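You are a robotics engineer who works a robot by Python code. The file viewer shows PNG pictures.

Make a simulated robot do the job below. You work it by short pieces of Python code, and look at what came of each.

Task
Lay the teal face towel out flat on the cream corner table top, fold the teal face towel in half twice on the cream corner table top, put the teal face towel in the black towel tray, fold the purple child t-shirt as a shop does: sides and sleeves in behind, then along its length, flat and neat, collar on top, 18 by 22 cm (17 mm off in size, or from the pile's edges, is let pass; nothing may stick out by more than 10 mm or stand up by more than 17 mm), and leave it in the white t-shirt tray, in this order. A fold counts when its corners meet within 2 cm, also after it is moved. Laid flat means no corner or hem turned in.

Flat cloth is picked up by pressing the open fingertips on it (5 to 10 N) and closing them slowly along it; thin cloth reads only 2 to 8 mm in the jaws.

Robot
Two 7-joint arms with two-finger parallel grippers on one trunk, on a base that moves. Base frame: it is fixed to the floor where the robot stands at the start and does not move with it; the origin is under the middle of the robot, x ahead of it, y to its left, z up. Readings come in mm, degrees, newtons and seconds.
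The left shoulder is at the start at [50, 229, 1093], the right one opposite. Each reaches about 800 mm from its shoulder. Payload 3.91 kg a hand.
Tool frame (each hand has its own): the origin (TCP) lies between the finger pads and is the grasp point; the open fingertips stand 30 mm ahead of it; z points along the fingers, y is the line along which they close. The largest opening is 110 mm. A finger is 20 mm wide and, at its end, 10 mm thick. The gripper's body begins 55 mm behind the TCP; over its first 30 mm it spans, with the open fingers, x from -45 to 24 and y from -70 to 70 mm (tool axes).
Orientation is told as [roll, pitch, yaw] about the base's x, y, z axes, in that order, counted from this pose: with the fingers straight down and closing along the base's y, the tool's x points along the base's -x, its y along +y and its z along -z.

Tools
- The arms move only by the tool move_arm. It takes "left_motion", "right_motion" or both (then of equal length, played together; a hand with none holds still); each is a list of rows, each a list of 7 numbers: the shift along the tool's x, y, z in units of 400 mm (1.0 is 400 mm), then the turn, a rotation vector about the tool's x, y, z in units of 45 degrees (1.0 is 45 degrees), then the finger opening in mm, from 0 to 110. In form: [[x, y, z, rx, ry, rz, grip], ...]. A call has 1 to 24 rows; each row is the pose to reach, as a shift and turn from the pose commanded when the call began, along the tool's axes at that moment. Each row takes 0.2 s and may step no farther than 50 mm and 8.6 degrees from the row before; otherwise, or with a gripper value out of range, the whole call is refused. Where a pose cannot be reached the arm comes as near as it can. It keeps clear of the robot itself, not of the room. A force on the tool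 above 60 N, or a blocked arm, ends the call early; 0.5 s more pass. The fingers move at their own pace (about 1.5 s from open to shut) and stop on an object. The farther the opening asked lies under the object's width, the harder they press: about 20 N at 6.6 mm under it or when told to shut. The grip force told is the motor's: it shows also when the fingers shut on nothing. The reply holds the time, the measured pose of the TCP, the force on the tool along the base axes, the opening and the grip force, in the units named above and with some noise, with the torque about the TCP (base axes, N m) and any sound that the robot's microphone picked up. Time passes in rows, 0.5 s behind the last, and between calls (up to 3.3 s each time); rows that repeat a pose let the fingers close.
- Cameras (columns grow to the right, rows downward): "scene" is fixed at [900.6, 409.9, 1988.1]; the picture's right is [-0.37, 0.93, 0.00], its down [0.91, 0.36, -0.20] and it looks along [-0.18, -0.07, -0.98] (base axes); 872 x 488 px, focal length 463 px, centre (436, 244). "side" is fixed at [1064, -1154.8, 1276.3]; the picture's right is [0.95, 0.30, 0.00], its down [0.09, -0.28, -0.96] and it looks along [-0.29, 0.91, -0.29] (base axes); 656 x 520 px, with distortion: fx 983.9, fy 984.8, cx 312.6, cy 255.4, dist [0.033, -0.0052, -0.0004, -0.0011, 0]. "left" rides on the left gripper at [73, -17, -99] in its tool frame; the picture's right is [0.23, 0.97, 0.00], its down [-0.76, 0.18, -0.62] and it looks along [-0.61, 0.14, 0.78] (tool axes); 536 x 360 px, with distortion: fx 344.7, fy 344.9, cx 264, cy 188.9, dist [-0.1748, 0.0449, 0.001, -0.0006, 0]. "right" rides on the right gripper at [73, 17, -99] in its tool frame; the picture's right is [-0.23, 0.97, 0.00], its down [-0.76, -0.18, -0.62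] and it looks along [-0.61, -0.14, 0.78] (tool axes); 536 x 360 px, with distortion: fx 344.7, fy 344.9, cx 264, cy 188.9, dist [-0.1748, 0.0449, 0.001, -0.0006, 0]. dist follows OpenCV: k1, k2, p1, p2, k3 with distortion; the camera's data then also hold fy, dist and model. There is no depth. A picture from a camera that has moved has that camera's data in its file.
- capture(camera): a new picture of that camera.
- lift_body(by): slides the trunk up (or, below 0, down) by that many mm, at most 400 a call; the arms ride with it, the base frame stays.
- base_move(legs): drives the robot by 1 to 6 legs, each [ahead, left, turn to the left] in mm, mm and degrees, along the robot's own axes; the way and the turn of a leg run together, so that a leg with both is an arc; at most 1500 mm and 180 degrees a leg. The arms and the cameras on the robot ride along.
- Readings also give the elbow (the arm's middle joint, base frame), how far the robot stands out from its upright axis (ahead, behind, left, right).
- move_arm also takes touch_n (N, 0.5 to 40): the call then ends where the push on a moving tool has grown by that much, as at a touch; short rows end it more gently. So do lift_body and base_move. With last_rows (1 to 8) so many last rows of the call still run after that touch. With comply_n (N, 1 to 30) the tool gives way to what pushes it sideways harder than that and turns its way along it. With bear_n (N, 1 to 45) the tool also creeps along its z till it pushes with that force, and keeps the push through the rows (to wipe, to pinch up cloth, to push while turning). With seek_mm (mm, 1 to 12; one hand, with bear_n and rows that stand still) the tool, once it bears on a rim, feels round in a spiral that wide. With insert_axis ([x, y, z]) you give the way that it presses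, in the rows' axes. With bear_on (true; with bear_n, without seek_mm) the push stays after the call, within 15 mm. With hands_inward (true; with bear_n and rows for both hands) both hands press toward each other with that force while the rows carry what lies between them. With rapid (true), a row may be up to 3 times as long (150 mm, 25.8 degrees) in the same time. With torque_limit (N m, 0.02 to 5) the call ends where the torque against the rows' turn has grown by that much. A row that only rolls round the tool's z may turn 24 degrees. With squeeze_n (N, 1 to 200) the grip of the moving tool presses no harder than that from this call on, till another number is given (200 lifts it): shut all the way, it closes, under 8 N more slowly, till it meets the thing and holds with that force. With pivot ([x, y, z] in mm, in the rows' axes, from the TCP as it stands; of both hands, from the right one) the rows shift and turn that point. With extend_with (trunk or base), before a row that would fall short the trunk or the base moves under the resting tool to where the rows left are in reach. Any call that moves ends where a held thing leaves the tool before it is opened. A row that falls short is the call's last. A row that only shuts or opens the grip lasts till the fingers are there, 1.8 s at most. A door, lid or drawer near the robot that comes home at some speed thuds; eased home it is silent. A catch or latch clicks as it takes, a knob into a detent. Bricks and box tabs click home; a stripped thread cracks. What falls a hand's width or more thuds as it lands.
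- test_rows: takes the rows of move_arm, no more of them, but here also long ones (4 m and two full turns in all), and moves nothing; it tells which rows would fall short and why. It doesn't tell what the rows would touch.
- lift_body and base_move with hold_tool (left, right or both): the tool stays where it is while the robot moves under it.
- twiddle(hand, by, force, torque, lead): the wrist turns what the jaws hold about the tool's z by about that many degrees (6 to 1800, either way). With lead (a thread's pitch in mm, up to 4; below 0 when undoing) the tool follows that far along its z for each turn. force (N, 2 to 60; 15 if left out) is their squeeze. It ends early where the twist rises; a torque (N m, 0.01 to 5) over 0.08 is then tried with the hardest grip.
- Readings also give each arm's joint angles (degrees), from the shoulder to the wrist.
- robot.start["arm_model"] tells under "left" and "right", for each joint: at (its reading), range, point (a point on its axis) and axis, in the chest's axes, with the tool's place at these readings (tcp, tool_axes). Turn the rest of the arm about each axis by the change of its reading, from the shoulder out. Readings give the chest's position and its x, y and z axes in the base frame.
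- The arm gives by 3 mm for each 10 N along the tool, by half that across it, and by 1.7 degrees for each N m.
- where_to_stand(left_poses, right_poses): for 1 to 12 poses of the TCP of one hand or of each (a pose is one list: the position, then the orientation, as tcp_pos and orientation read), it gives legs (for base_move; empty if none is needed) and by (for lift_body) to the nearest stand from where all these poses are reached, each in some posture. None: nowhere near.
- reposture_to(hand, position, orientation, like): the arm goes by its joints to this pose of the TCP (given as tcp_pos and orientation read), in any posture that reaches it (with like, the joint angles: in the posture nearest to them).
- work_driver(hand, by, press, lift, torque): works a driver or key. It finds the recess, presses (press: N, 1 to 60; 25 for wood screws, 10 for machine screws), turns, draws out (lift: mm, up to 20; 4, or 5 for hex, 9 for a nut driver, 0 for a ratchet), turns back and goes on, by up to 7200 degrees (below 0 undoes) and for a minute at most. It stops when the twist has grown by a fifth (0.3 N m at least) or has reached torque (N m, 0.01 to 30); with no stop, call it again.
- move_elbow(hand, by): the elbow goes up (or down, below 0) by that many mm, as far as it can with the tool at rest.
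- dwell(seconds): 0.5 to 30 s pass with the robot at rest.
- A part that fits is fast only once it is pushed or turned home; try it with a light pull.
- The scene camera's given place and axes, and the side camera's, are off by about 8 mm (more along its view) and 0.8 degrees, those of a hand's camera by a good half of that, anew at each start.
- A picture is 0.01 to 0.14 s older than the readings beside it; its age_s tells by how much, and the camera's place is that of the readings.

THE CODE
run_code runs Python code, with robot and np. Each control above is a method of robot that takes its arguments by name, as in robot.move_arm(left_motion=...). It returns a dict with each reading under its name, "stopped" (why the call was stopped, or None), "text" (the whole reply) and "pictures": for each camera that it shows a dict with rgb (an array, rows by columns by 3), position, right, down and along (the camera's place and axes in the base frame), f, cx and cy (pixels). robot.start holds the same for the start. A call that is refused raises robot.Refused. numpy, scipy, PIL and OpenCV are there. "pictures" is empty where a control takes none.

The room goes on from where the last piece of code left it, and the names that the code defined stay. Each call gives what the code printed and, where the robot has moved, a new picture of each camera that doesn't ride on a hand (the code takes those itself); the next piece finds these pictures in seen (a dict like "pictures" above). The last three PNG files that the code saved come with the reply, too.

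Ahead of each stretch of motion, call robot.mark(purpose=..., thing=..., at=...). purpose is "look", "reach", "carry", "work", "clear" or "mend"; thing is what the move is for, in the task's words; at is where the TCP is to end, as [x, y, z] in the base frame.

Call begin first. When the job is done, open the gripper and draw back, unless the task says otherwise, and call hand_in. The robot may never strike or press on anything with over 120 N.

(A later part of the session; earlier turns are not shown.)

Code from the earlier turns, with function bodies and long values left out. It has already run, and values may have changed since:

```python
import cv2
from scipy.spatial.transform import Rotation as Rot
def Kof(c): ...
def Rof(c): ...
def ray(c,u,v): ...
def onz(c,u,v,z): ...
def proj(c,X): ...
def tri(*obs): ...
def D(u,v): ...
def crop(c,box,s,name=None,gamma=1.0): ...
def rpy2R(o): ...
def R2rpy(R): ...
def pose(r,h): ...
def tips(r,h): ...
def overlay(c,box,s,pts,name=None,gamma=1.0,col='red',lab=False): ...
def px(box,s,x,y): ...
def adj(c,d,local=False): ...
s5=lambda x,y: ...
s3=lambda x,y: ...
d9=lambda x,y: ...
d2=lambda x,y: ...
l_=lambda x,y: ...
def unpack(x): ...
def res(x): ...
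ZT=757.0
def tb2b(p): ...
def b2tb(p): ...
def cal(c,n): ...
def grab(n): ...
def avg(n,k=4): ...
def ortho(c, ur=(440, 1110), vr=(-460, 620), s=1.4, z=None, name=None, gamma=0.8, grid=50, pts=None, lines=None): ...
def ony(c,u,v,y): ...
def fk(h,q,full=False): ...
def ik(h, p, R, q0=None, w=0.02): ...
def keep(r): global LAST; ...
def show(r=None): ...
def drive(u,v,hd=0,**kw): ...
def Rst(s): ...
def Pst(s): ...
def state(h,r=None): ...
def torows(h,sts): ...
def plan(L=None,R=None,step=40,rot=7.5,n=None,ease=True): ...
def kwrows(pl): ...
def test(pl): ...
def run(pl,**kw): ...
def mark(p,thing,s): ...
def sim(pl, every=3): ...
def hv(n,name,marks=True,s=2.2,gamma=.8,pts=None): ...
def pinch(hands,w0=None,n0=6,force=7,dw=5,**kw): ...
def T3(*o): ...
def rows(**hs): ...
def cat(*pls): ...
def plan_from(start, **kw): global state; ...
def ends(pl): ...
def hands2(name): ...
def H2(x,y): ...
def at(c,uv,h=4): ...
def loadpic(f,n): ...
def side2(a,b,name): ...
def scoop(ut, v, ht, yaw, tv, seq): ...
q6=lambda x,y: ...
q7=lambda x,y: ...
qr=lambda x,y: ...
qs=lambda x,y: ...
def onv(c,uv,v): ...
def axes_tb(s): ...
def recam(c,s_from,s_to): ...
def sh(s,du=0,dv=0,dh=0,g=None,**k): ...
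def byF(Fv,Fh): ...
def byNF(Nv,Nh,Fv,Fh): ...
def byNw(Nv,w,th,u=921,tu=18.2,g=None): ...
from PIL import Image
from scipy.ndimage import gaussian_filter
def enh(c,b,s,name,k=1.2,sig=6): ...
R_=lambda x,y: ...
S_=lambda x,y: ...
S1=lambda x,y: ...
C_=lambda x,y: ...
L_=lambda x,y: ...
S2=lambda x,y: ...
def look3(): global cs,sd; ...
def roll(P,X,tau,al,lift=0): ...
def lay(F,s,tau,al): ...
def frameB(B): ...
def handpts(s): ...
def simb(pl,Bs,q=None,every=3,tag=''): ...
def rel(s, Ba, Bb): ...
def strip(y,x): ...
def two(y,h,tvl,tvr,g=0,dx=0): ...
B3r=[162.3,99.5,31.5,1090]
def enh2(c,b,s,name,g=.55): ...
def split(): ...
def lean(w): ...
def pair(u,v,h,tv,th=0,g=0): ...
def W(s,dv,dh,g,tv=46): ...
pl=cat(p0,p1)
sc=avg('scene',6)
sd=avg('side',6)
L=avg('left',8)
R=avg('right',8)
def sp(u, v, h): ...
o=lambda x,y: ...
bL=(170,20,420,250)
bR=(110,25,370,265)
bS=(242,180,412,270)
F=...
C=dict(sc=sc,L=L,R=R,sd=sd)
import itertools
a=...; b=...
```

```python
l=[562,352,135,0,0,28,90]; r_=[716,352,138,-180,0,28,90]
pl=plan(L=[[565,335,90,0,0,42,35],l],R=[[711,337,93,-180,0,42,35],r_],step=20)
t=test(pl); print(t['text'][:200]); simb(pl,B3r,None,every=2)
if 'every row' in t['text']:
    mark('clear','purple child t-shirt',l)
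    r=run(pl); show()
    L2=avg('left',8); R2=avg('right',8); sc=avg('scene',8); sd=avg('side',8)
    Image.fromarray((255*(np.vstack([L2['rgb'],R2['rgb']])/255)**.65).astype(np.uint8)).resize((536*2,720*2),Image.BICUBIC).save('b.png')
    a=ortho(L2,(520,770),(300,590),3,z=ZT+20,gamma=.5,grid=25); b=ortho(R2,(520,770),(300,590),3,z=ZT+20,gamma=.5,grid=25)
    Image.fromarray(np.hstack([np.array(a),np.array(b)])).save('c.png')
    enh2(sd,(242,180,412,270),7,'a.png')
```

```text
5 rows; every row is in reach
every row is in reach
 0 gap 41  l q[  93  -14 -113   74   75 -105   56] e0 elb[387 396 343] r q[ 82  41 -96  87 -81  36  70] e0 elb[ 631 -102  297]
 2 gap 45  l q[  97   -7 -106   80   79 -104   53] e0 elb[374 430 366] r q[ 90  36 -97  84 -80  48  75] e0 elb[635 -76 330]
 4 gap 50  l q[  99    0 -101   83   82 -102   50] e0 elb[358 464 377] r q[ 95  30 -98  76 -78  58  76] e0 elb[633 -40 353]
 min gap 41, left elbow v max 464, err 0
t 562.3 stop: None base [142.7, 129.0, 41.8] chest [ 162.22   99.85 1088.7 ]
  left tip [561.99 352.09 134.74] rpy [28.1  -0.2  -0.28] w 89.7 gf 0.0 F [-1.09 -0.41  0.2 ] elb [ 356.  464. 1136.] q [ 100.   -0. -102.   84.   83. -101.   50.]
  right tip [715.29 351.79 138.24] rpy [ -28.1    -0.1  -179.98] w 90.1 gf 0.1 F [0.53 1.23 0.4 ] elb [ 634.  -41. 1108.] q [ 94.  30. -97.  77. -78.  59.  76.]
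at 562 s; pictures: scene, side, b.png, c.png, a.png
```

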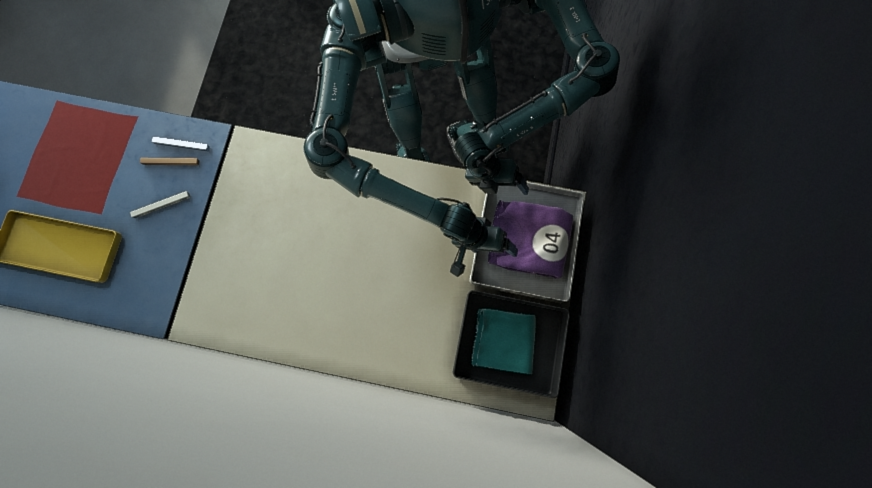

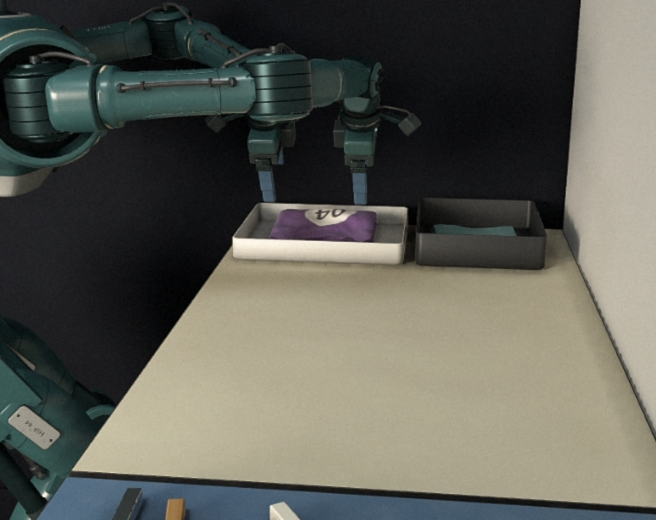

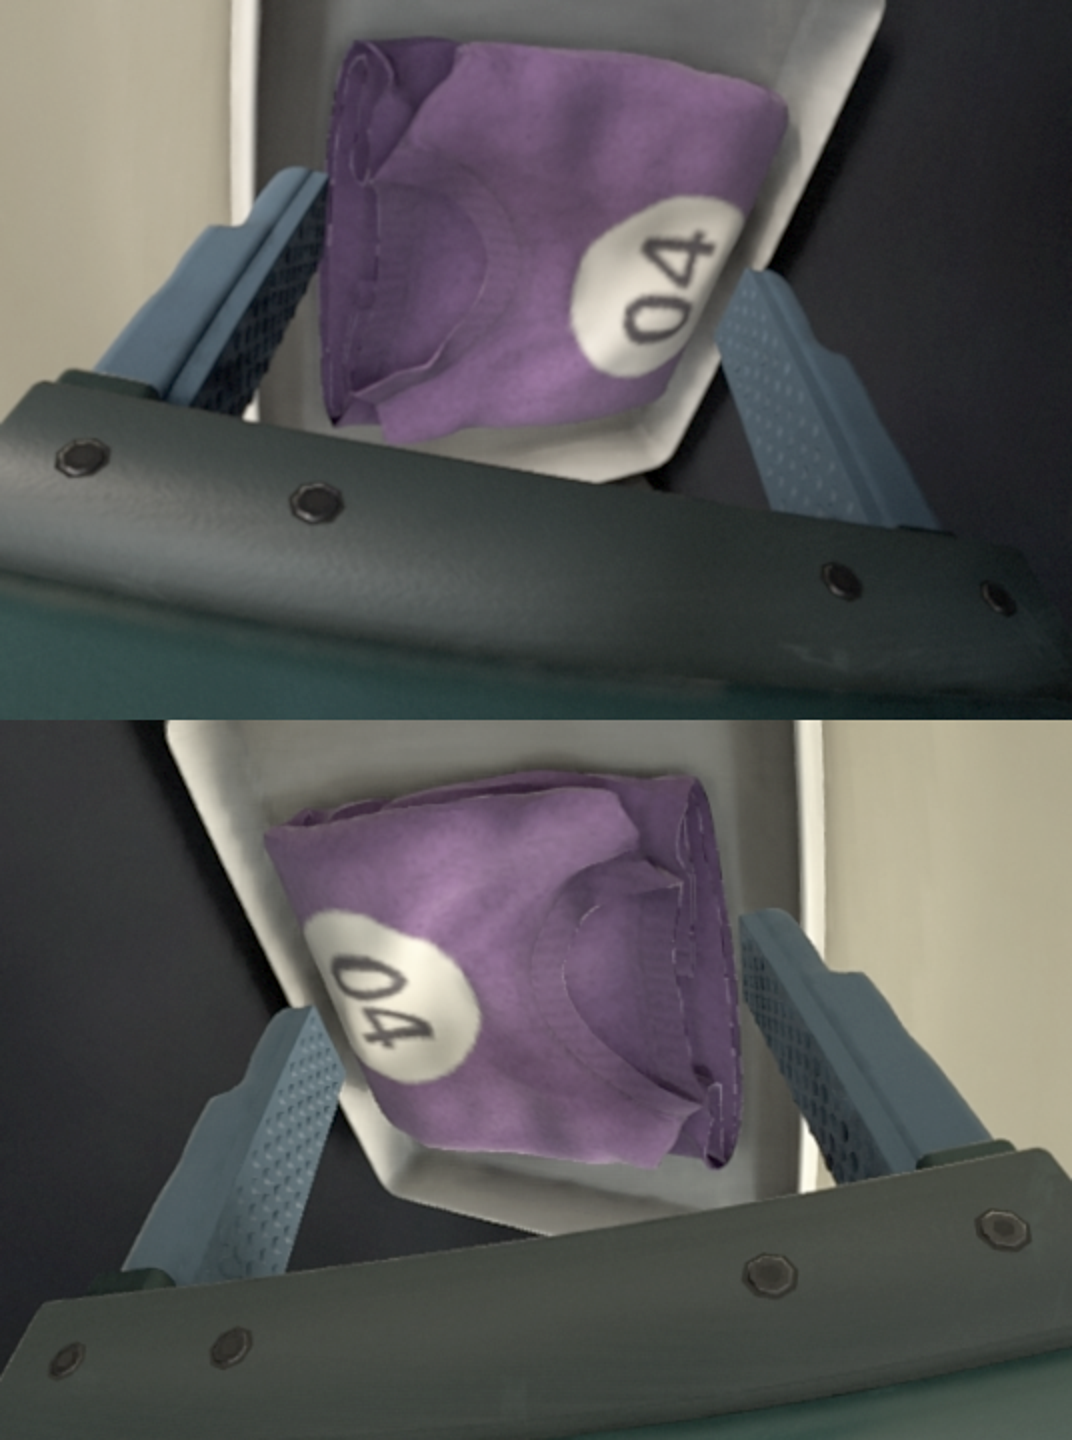

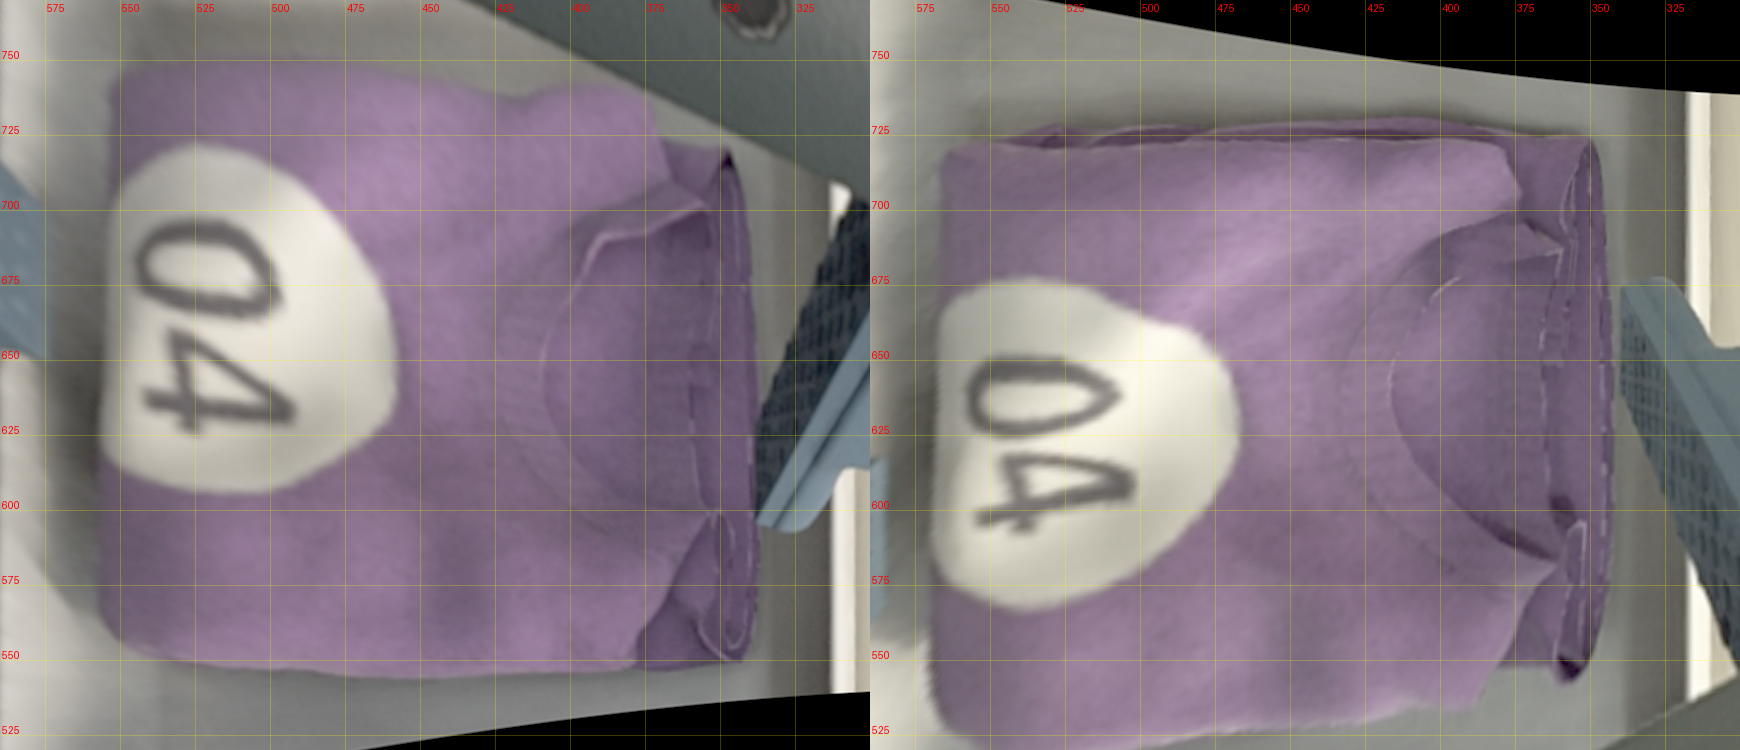

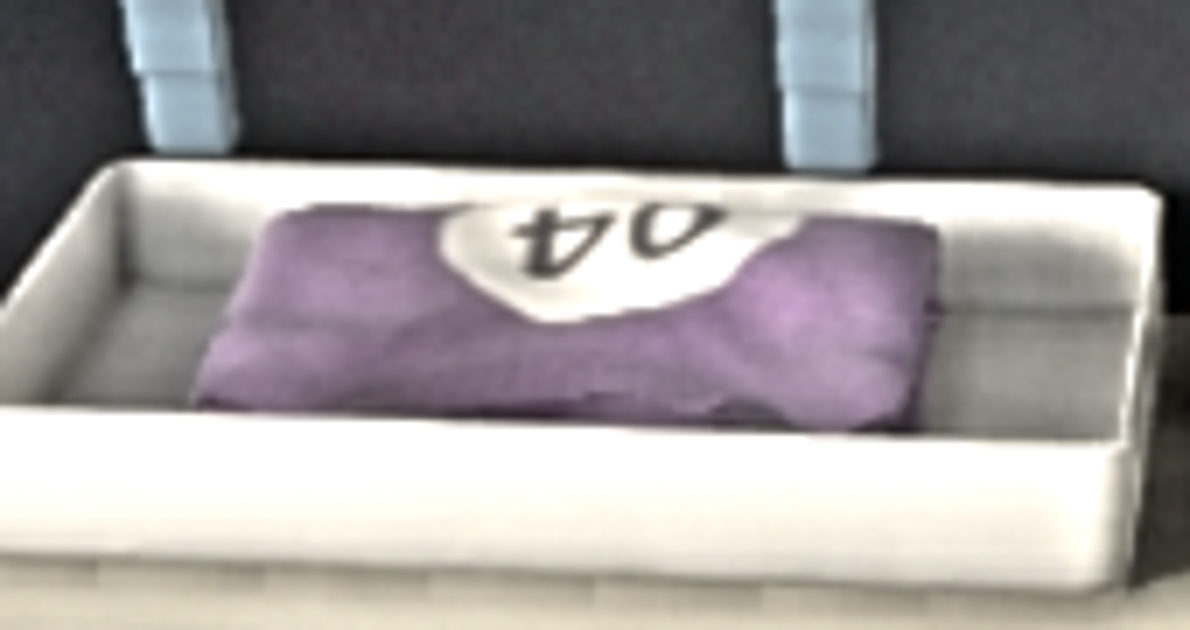

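```python
L2=avg('left',20); R2=avg('right',20)
bL=(140,0,450,250); bR=(70,0,420,270)
enh(L2,bL,4.5,'a.png',k=.9,sig=16); enh(R2,bR,4.2,'b.png',k=.9,sig=16)
print(b2tb(L2['position'])-[0,0,ZT],b2tb(R2['position'])-[0,0,ZT])
```

```text
[491.27 275.62 240.07] [785.29 278.77 241.64]
at 562 s; pictures: a.png, b.png
```

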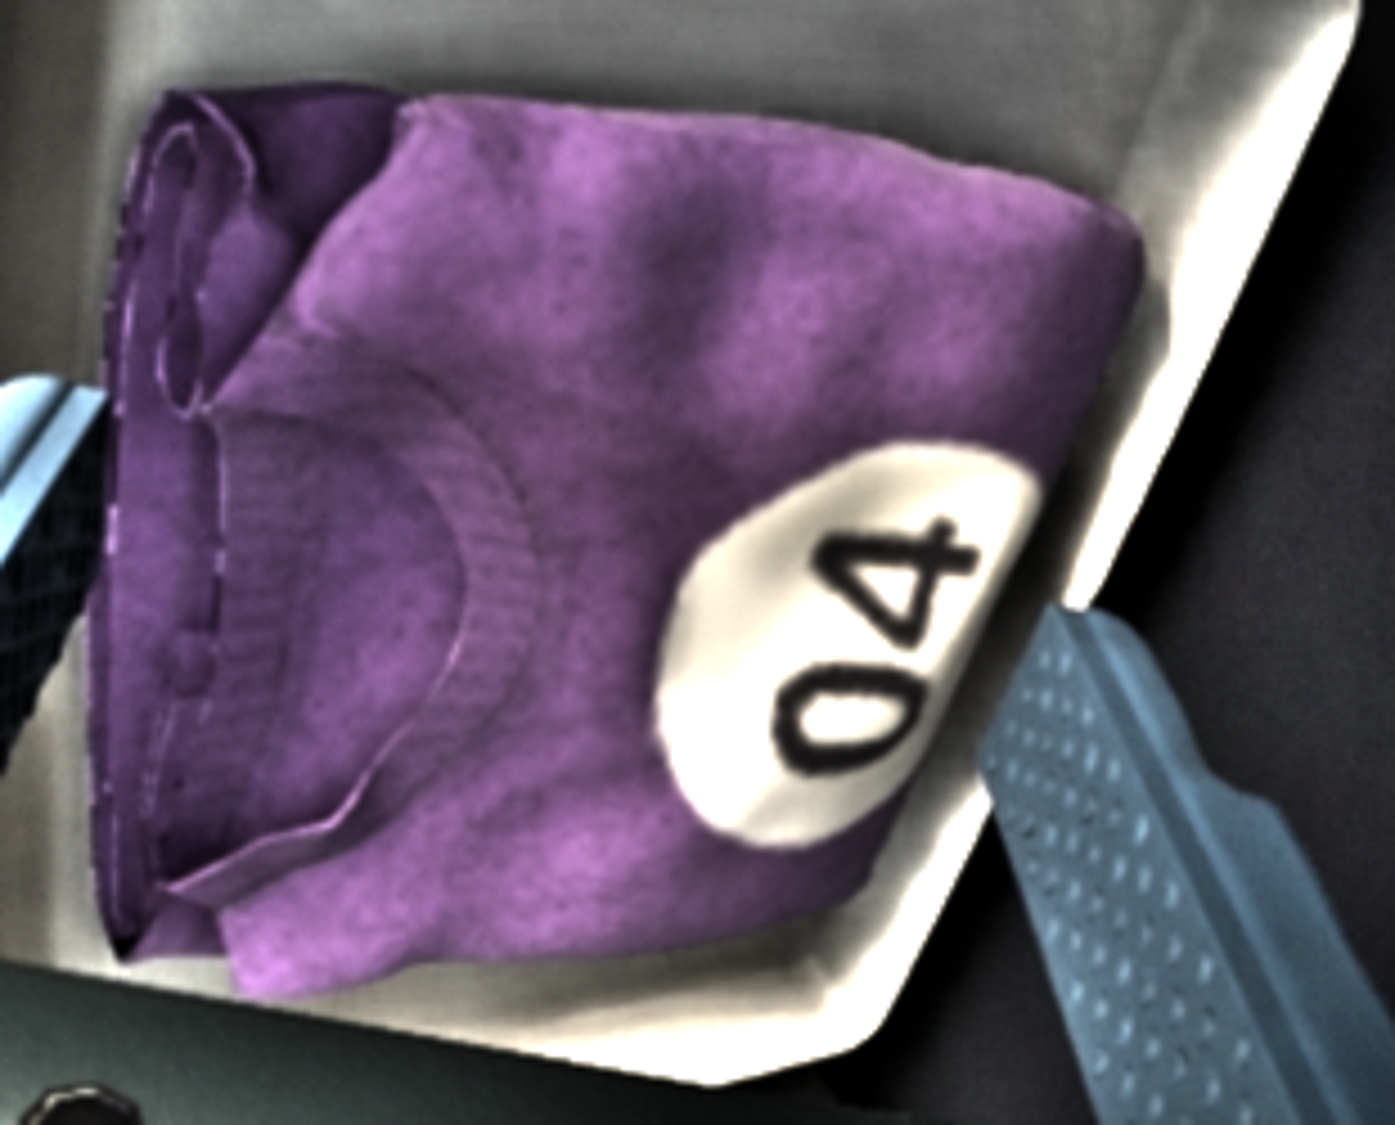

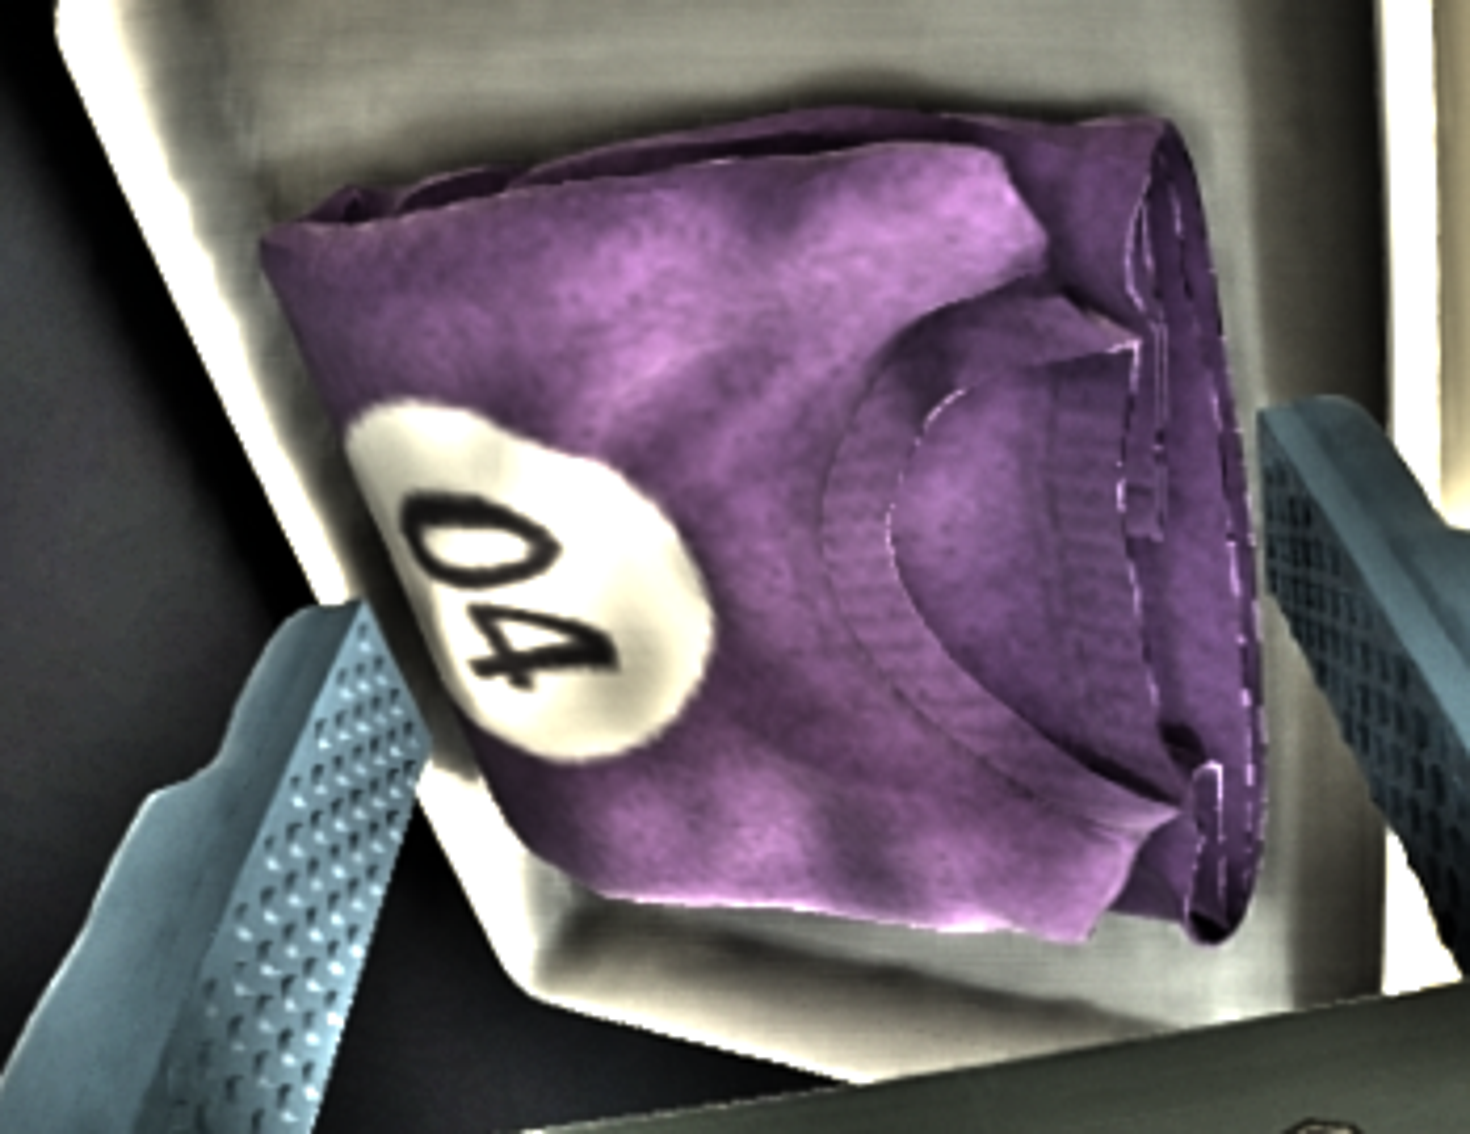

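```python
from scipy.optimize import least_squares
def proj(c,P):
    X=tb2b(np.asarray(P,float)+[0,0,ZT]); q=(X-c['position'])@Rof(c).T; x=q[...,0]/q[...,2]; y=q[...,1]/q[...,2]; r2=x*x+y*y
    d=c.get('dist',None)
    if d is not None:
        k=1+d[0]*r2+d[1]*r2*r2; x,y=x*k+2*d[2]*x*y+d[3]*(r2+2*x*x),y*k+d[2]*(r2+2*y*y)+2*d[3]*x*y
    return np.stack([c['f']*x+c['cx'],c.get('fy',c['f'])*y+c['cy']],-1)
def mod(c,x):
    c=dict(c); c['position']=np.array(c['position'],float)+x[:3]; Rm=Rot.from_rotvec(np.radians(x[3:6])).as_matrix()
    for k in('right','down','along'): c[k]=Rm@np.array(c[k],float)
    return c
G={'4apex':((822,553),(607,660)),'4cross':((940,547),(522,663)),'4corner':((908,638),(478,615)),'4foot':((977,556),(470,668)),'4bar':((946,518),(524,689)),
'npL':((208,407),(1180,812)),'npR':((165,888),(1138,344)),'shR':((238,992),(995,155)),'shR2':((218,912),(1047,245)),'shL':((408,103),(1088,940)),
'hfL':((188,412),(1212,765)),'hfR':((185,633),(1145,538)),'hemR':((125,958),(1168,124)),'hemL':((170,95),(1215,943))}
obs=[]
names=list(G)
for i,k in enumerate(names):
    obs+= [(i,'L',px(bL,4.5,*G[k][0]),.7),(i,'R',px(bR,4.2,*G[k][1]),.7)]
    if k in F and k[0]=='4': obs+=[(i,'sc',F[k]['sc'],.5),(i,'sd',F[k]['sd'],.6)]
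    elif k in F: obs+=[(i,'sc',F[k]['sc'],1.2)]
P0=np.array([T3((L2,*px(bL,4.5,*G[k][0])),(R2,*px(bR,4.2,*G[k][1])))[0] for k in names])
def res(x):
    cs=dict(L=mod(L2,x[:6]),R=mod(R2,x[6:12]),sc=sc,sd=sd); P=x[12:].reshape(-1,3)
    return np.r_[np.concatenate([(proj(cs[c],P[i])-np.array(uv))/s for i,c,uv,s in obs]),x[:12]/np.array([3,3,3,.4,.4,.4]*2)]
s=least_squares(res,np.r_[np.zeros(12),P0.ravel()]); print(s.x[:12].round(1), np.sqrt((s.fun**2).mean()))
for k,p,p0 in zip(names,s.x[12:].reshape(-1,3),P0): print(k,p.round(1),p0.round(1))
XL,XR=s.x[:6],s.x[6:12]; Lc=mod(L2,XL); Rc=mod(R2,XR)
def hmap(A,B,ur=(530,750),vr=(330,570),hs=np.arange(0,56,1.),sig=5):
    us=np.arange(ur[1],ur[0],-1.); vs=np.arange(vr[1],vr[0],-1.); V,U=np.meshgrid(vs,us); S=[]
    ga=np.log(A['rgb'].astype(np.float32).mean(2)+5); gb=np.log(B['rgb'].astype(np.float32).mean(2)+5)
    for h in hs:
        P=np.stack([U,V,np.full_like(U,h)],-1).reshape(-1,3); I=[]
        for c,g in((A,ga),(B,gb)):
            m=proj(c,P).reshape(U.shape+(2,)).astype(np.float32); a=cv2.remap(g,m[...,0],m[...,1],cv2.INTER_CUBIC)
            a=gaussian_filter(a,.7)-gaussian_filter(a,4); I.append(np.clip(a,-.05,.05))
        S.append(gaussian_filter(I[0]*I[1],sig)/np.sqrt(gaussian_filter(I[0]**2,sig)*gaussian_filter(I[1]**2,sig)+1e-12))
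    S=np.array(S); return U,V,hs[S.argmax(0)],S.max(0)
U,V,H,Q=hmap(Lc,Rc)
def tab(U,V,H,Q,q=.4):
    vs=range(550,335,-15); print('   v',' '.join('%3d'%v for v in vs))
    for u in range(730,540,-15):
        print(u,' ',' '.join((lambda m:'%3d'%np.median(H[m]) if m.sum()>15 else '  .')((abs(U-u)<5)&(abs(V-v)<5)&(Q>q)) for v in vs))
tab(U,V,H,Q)
im=cv2.applyColorMap((H*255/55).astype(np.uint8),cv2.COLORMAP_TURBO)[...,::-1].copy(); im[Q<.35]=0
Image.fromarray(im).resize((960,880),Image.NEAREST).save('a.png')
```

```text
[-1.7  2.3  1.3  0.2  0.2 -0.4  4.8  0.1 -2.3 -0.  -0.6  0.4] 1.1982747523106494
4apex [624.9 484.4  33.5] [622.4 480.2  38.7]
4cross [622.5 511.3  36.8] [619.9 507.2  41.1]
4corner [641.6 509.   42.1] [638.9 504.2  47.6]
4foot [623.4 521.9  40.3] [621.  517.7  45. ]
4bar [615.6 511.3  36.8] [613.3 507.2  41.6]
npL [595.7 355.5  24.6] [593.2 353.3  31.9]
npR [696.4 354.8  25.1] [691.7 353.2  31.1]
shR [729.1 373.4  26.5] [723.9 371.3  31.8]
shR2 [711.5 369.9  19.4] [706.6 367.8  25.1]
shL [547.6 382.6  20.4] [546.5 379.5  28. ]
hfL [600.7 353.6  15.3] [598.1 351.2  22.7]
hfR [649.5 362.3   8. ] [645.7 360.1  15.1]
hemR [727.9 350.9  11.2] [722.6 349.7  17.2]
hemL [550.3 349.5  15. ] [549.2 348.   24.1]
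   v 550 535 520 505 490 475 460 445 430 415 400 385 370 355 340
730    47  55  33  36  53  52  51  30   .  31  26  31  10   8   0
715    47  55  32  29  46  45  42  37  32  29  29  20  21  18   6
700    47  55  43  45  46  45  42  52  25  21  20  20  22  25  11
685    31  24  25  45  46  46  40  27  24  20  21  47  22   5   6
670    29   7  44  46  46  43  35  28  23  20  49  13  13   5   6
655    33  42  45  14  20  37  32  29  22  19  12  10  25   6   2
640    31   5  43  52  33  23  27  27  23  14   9   9   9   6   .
625    32  39  41  54  33  31  28  26  24  15  16  10  10   5  26
610    34  38  40  37  34  34  30  29  26  22  18  17  21  13  25
595    38  14  40  40  36  35  32  29  29  28  21  22  22   .   .
580    47  55  40  41  39  35  33  29  30  30  27  24  22  21  10
565    47  55  36  42  39  38  32  28  29  14  42  25  23   .  11
550    45  54  37  37  33  14  26  24   9  35  21  22  10  14  12
at 562 s; pictures: a.png
```

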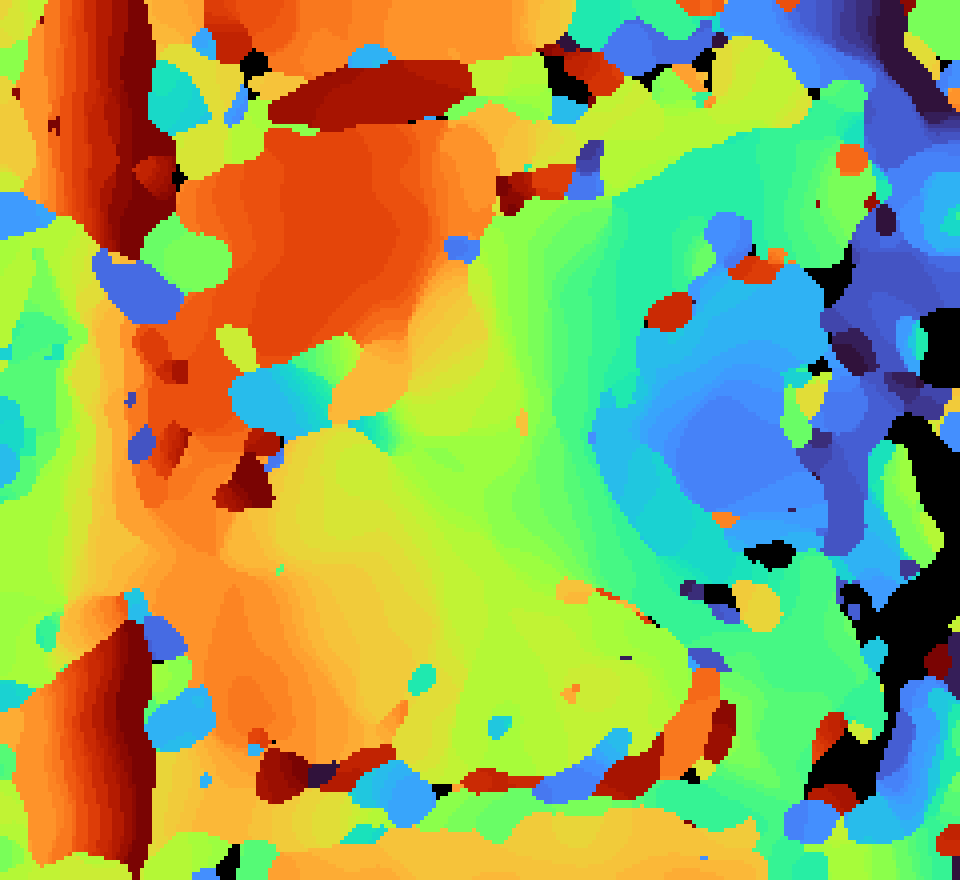

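```python
def big(c,b,s,name,g=.5):
    a=c['rgb'][b[1]:b[3],b[0]:b[2]].astype(np.float32)/255; a=(a/np.percentile(a,97)).clip(0,1)**g
    a=cv2.resize(a,None,fx=s,fy=s,interpolation=cv2.INTER_LANCZOS4); Image.fromarray((a.clip(0,1)*255).astype(np.uint8)).save(name)
big(R,(115,25,345,85),6.5,'a.png',.7); big(R2,(120,10,360,80),6.2,'b.png',.7)
for p in [(215,85),(240,135),(310,135),(345,100),(630,80),(85,150)]:
    print(p,[at(mod(R,XR),px((110,25,370,265),5,*p),h).round(0) for h in (5,15,25,35)])
```

```text
(215, 85) [array([728., 546.]), array([732., 524.]), array([736., 501.]), array([740., 479.])]
(240, 135) [array([718., 544.]), array([723., 522.]), array([728., 499.]), array([733., 477.])]
(310, 135) [array([719., 516.]), array([724., 496.]), array([729., 476.]), array([733., 455.])]
(345, 100) [array([726., 499.]), array([730., 480.]), array([734., 461.]), array([739., 442.])]
(630, 80) [array([731., 422.]), array([735., 408.]), array([739., 395.]), array([743., 381.])]
(85, 150) [array([712., 626.]), array([717., 598.]), array([723., 569.]), array([728., 541.])]
at 562 s; pictures: a.png, b.png
```

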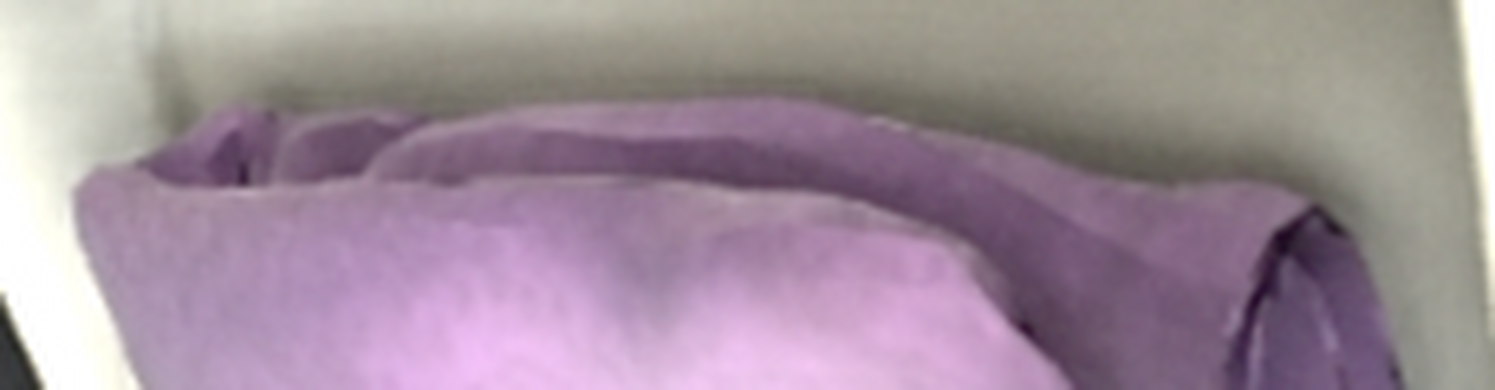

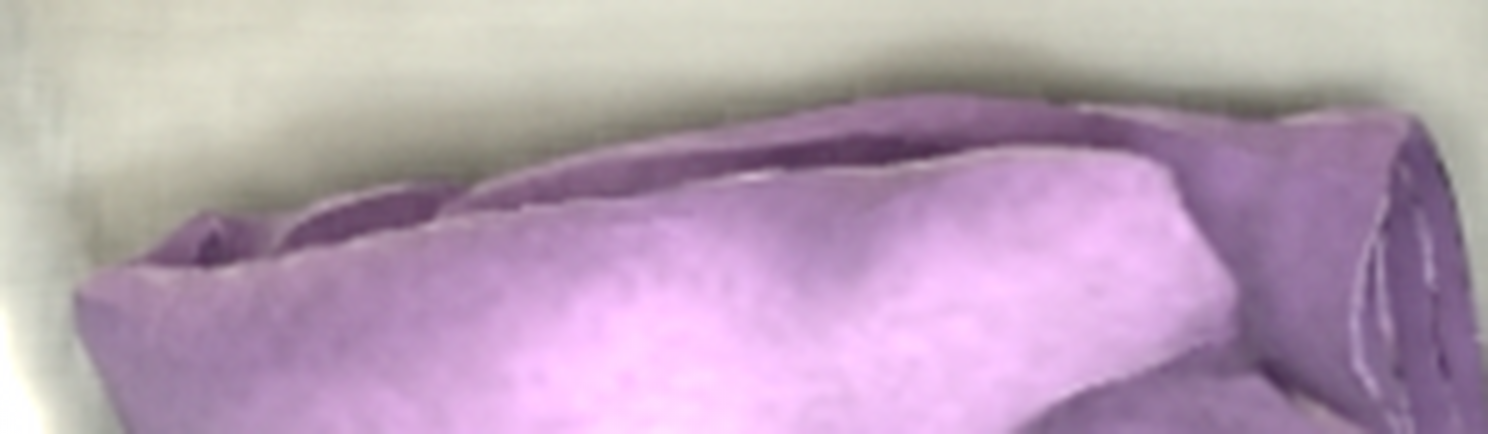

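```python
for tvl,tul,tvr,tur in [(30,10,30,5),(35,12,35,8),(25,15,25,15),(38,5,38,0)]:
    l1=[578-50*np.tan(np.radians(tul)),510-50*np.tan(np.radians(tvl)),62,0,tul,tvl,0]; r1=[698-50*np.tan(np.radians(tur)),503-50*np.tan(np.radians(tvr)),65,-180,tur,tvr,0]
    l2=[578,510,12,0,tul,tvl,0]; r2=[698,503,15,-180,tur,tvr,0]
    pl=plan(L=[l1,l2],R=[r1,r2],step=30)
    print((tvl,tul,tvr,tur),test(pl)['text'][:300].replace('\n',' | ')); simb(pl,B3r,None,every=100)
```

```text
8 rows; every row is in reach
(30, 10, 30, 5) every row is in reach
 0 gap 48  l q[  99    2 -103   86   81 -100   50] e0 elb[351 475 380] r q[ 94  28 -98  75 -80  57  77] e0 elb[632 -29 351]
 7 gap 26  l q[  89   17 -114   83   61  -78   45] e0 elb[305 540 321] r q[ 79  -5 -98  32 -82  47  66] e0 elb[557 127 272]
 min gap 26, left elbow v max 542, err 0
8 rows; every row is in reach
(35, 12, 35, 8) every row is in reach
 0 gap 46  l q[  99    2 -103   86   80 -100   51] e0 elb[352 474 380] r q[ 94  28 -98  77 -80  56  78] e0 elb[633 -33 350]
 7 gap 25  l q[  90   15 -117   85   57  -79   50] e0 elb[312 533 324] r q[  79    1 -100   44  -89   39   74] e0 elb[576 102 270]
 min gap 25, left elbow v max 534, err 0
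9 rows; every row is in reach
(25, 15, 25, 15) every row is in reach
 0 gap 45  l q[  99    3 -102   86   81  -99   50] e0 elb[350 476 380] r q[ 95  28 -98  77 -81  58  79] e0 elb[632 -30 354]
 8 gap 20  l q[  89   22 -112   88   59  -72   45] e0 elb[284 560 319] r q[  82   -7 -106   38  -95   47   82] e0 elb[554 134 284]
 min gap 19, left elbow v max 565, err 0
8 rows; every row is in reach
(38, 5, 38, 0) every row is in reach
 0 gap 47  l q[  99    1 -103   85   81 -100   50] e0 elb[354 469 379] r q[ 93  28 -97  76 -79  56  76] e0 elb[633 -33 347]
 7 gap 25  l q[  90   10 -118   78   63  -84   45] e0 elb[330 511 322] r q[ 76   0 -92  36 -77  43  58] e0 elb[571 104 257]
 min gap 25, left elbow v max 511, err 0
at 562 s; pictures: scene, side
```

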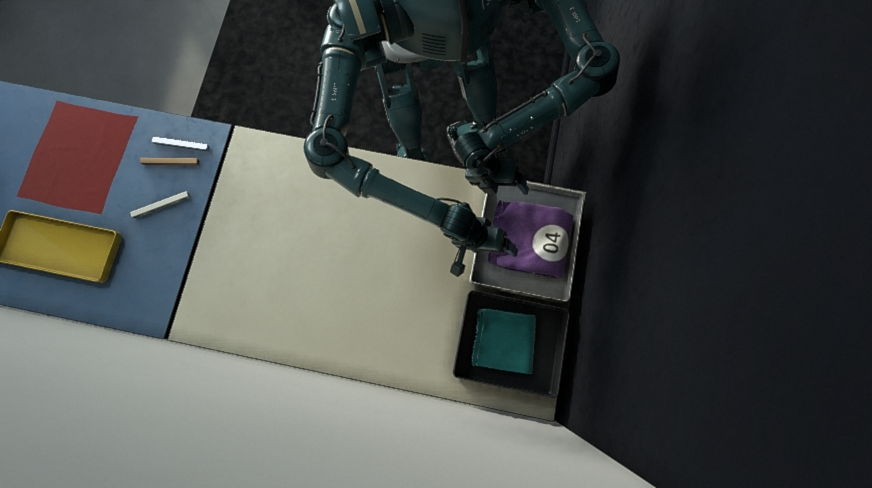

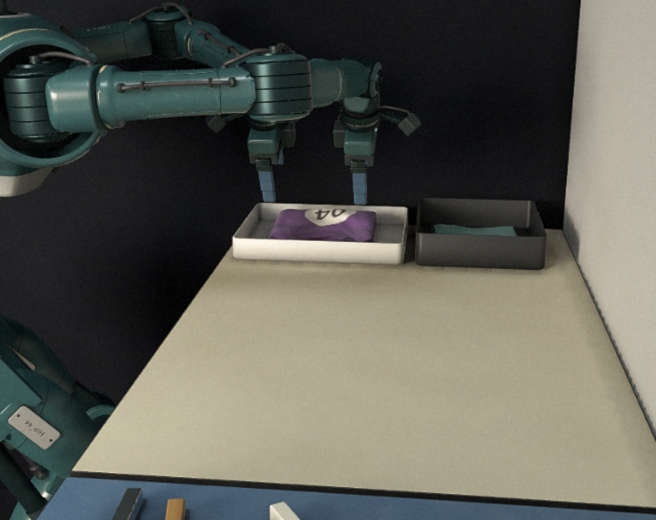

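```python
l1=[578,520,64,0,4,39,0]; r1=[699,514,68,-180,0,39,0]
l2=[578,513,10,0,4,39,0]; r2=[699,507,13,-180,0,39,0]
pl=plan(L=[[570,450,108,0,2,36,20],l1],R=[[707,447,112,-180,0,36,20],r1],step=24)
p2=plan_from(ends(pl),L=[l2],R=[r2],step=5,ease=False)
t=test(cat(pl,p2)); print(t['text'][:200]); simb(cat(pl,p2),B3r,None,every=4)
if 'every row' in t['text']:
    mark('reach','purple child t-shirt',l1)
    r=run(pl); show()
    L3=avg('left',6); R3=avg('right',6)
    Image.fromarray((255*(np.vstack([L3['rgb'],R3['rgb']])/255)**.65).astype(np.uint8)).resize((536*2,720*2),Image.BICUBIC).save('b.png')
```

```text
21 rows; every row is in reach
every row is in reach
 0 gap 49  l q[ 100    1 -103   84   82 -101   49] e0 elb[355 468 380] r q[ 94  28 -97  75 -78  57  76] e0 elb[633 -33 349]
 4 gap 36  l q[  99    7 -110   84   73  -96   45] e0 elb[336 500 372] r q[ 88  16 -95  60 -79  49  72] e0 elb[617  35 319]
 8 gap 25  l q[  95   12 -116   80   66  -88   42] e0 elb[323 520 350] r q[ 81   1 -92  38 -76  46  61] e0 elb[577 104 284]
 12 gap 25  l q[  93   11 -117   79   64  -87   43] e0 elb[326 517 340] r q[ 79   0 -92  37 -76  45  60] e0 elb[575 104 274]
 16 gap 25  l q[  91   10 -117   78   63  -86   44] e0 elb[329 513 329] r q[ 77   0 -92  36 -76  43  58] e0 elb[572 105 264]
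 20 gap 25  l q[  89    9 -118   76   62  -85   44] e0 elb[332 509 318] r q[ 75  -1 -92  34 -76  42  56] e0 elb[567 107 254]
 min gap 25, left elbow v max 520, err 0
t 564.6 stop: None base [142.7, 129.0, 41.8] chest [ 162.37   99.52 1089.8 ]
  left tip [577.99 520.37  63.8 ] rpy [39.2  -3.7  -1.38] w 0.0 gf 15.4 F [-0.87 -0.86  0.6 ] elb [ 322.  521. 1104.] q [  94.   12. -115.   80.   65.  -89.   41.]
  right tip [699.7  514.13  67.15] rpy [ -38.6     0.4  -179.98] w 0.0 gf 15.7 F [1.7  1.52 0.5 ] elb [ 577.  106. 1041.] q [ 81.   1. -92.  38. -77.  46.  62.]
at 565 s; pictures: scene, side, b.png
```

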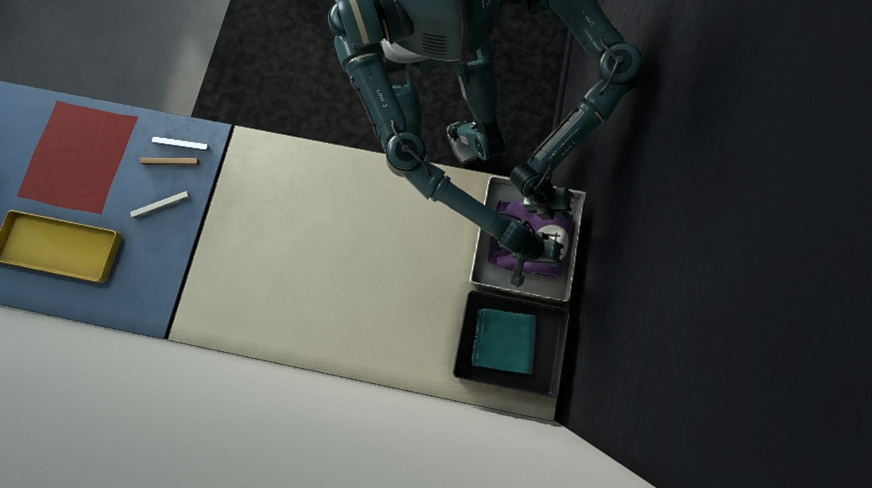

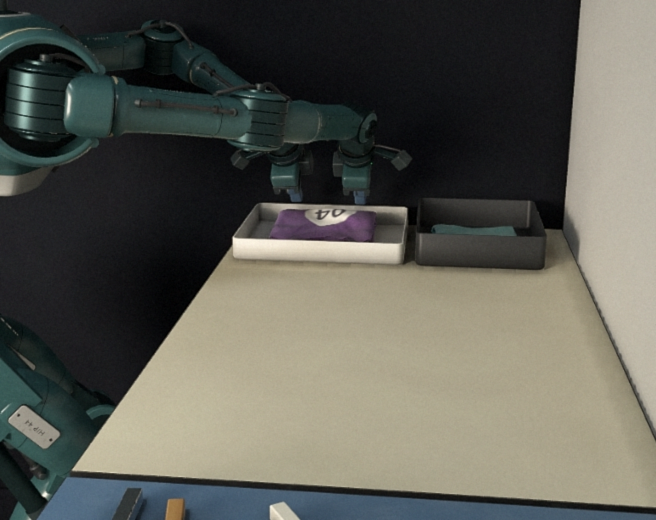

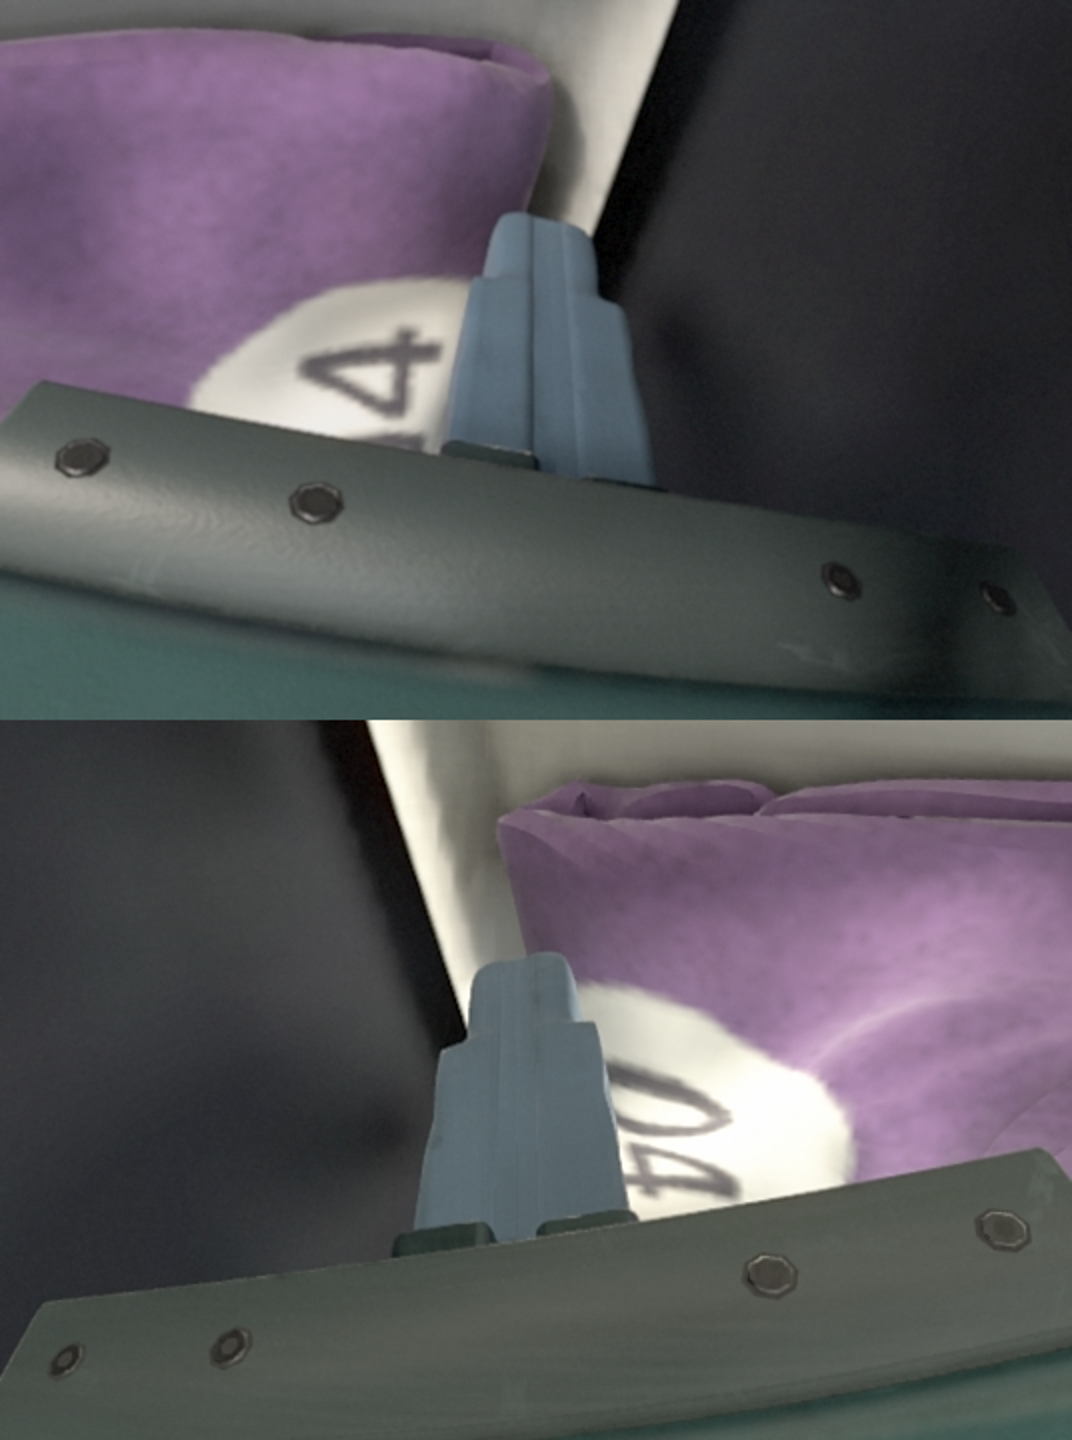

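```python
p2=plan(L=[l2],R=[r2],step=5,ease=False)
mark('work','purple child t-shirt',l2)
r=run(p2,touch_n=7); show()
L3=avg('left',6); R3=avg('right',6); sd=avg('side',6); sc=avg('scene',6)
Image.fromarray((255*(np.vstack([L3['rgb'],R3['rgb']])/255)**.65).astype(np.uint8)).resize((536*2,720*2),Image.BICUBIC).save('b.png')
enh2(sd,(242,180,412,270),7,'a.png')
ortho(sc,(520,770),(300,590),4,z=ZT+20,name='c.png',gamma=.45,grid=25)
```

```text
STOPPED stopped in row 11 (left hand): the force on the tool changed by as much as was asked; the commanded pose now lies on the row's line, as far along as the tool got
t 567.5 stop: stopped in row 11 (left hand): the force on the tool changed by as much as was asked; the commanded pose now lies on the row's line, as far along as the tool got base [142.7, 129.0, 41.8] chest [ 161.92   99.3  1090.1 ]
  left tip [578.27 513.99  19.67] rpy [39.4  -3.7  -1.18] w 0.0 gf 15.8 F [-1.2   0.12  4.1 ] elb [ 331.  510. 1079.] q [  90.    9. -117.   76.   62.  -86.   44.]
  right tip [698.95 508.58  23.02] rpy [-39.7   -0.1  179.92] w 0.0 gf 15.6 F [0.75 1.9  4.3 ] elb [ 571.  105. 1014.] q [ 76.   0. -91.  36. -76.  42.  57.]
at 568 s; pictures: scene, side, b.png, a.png, c.png
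```

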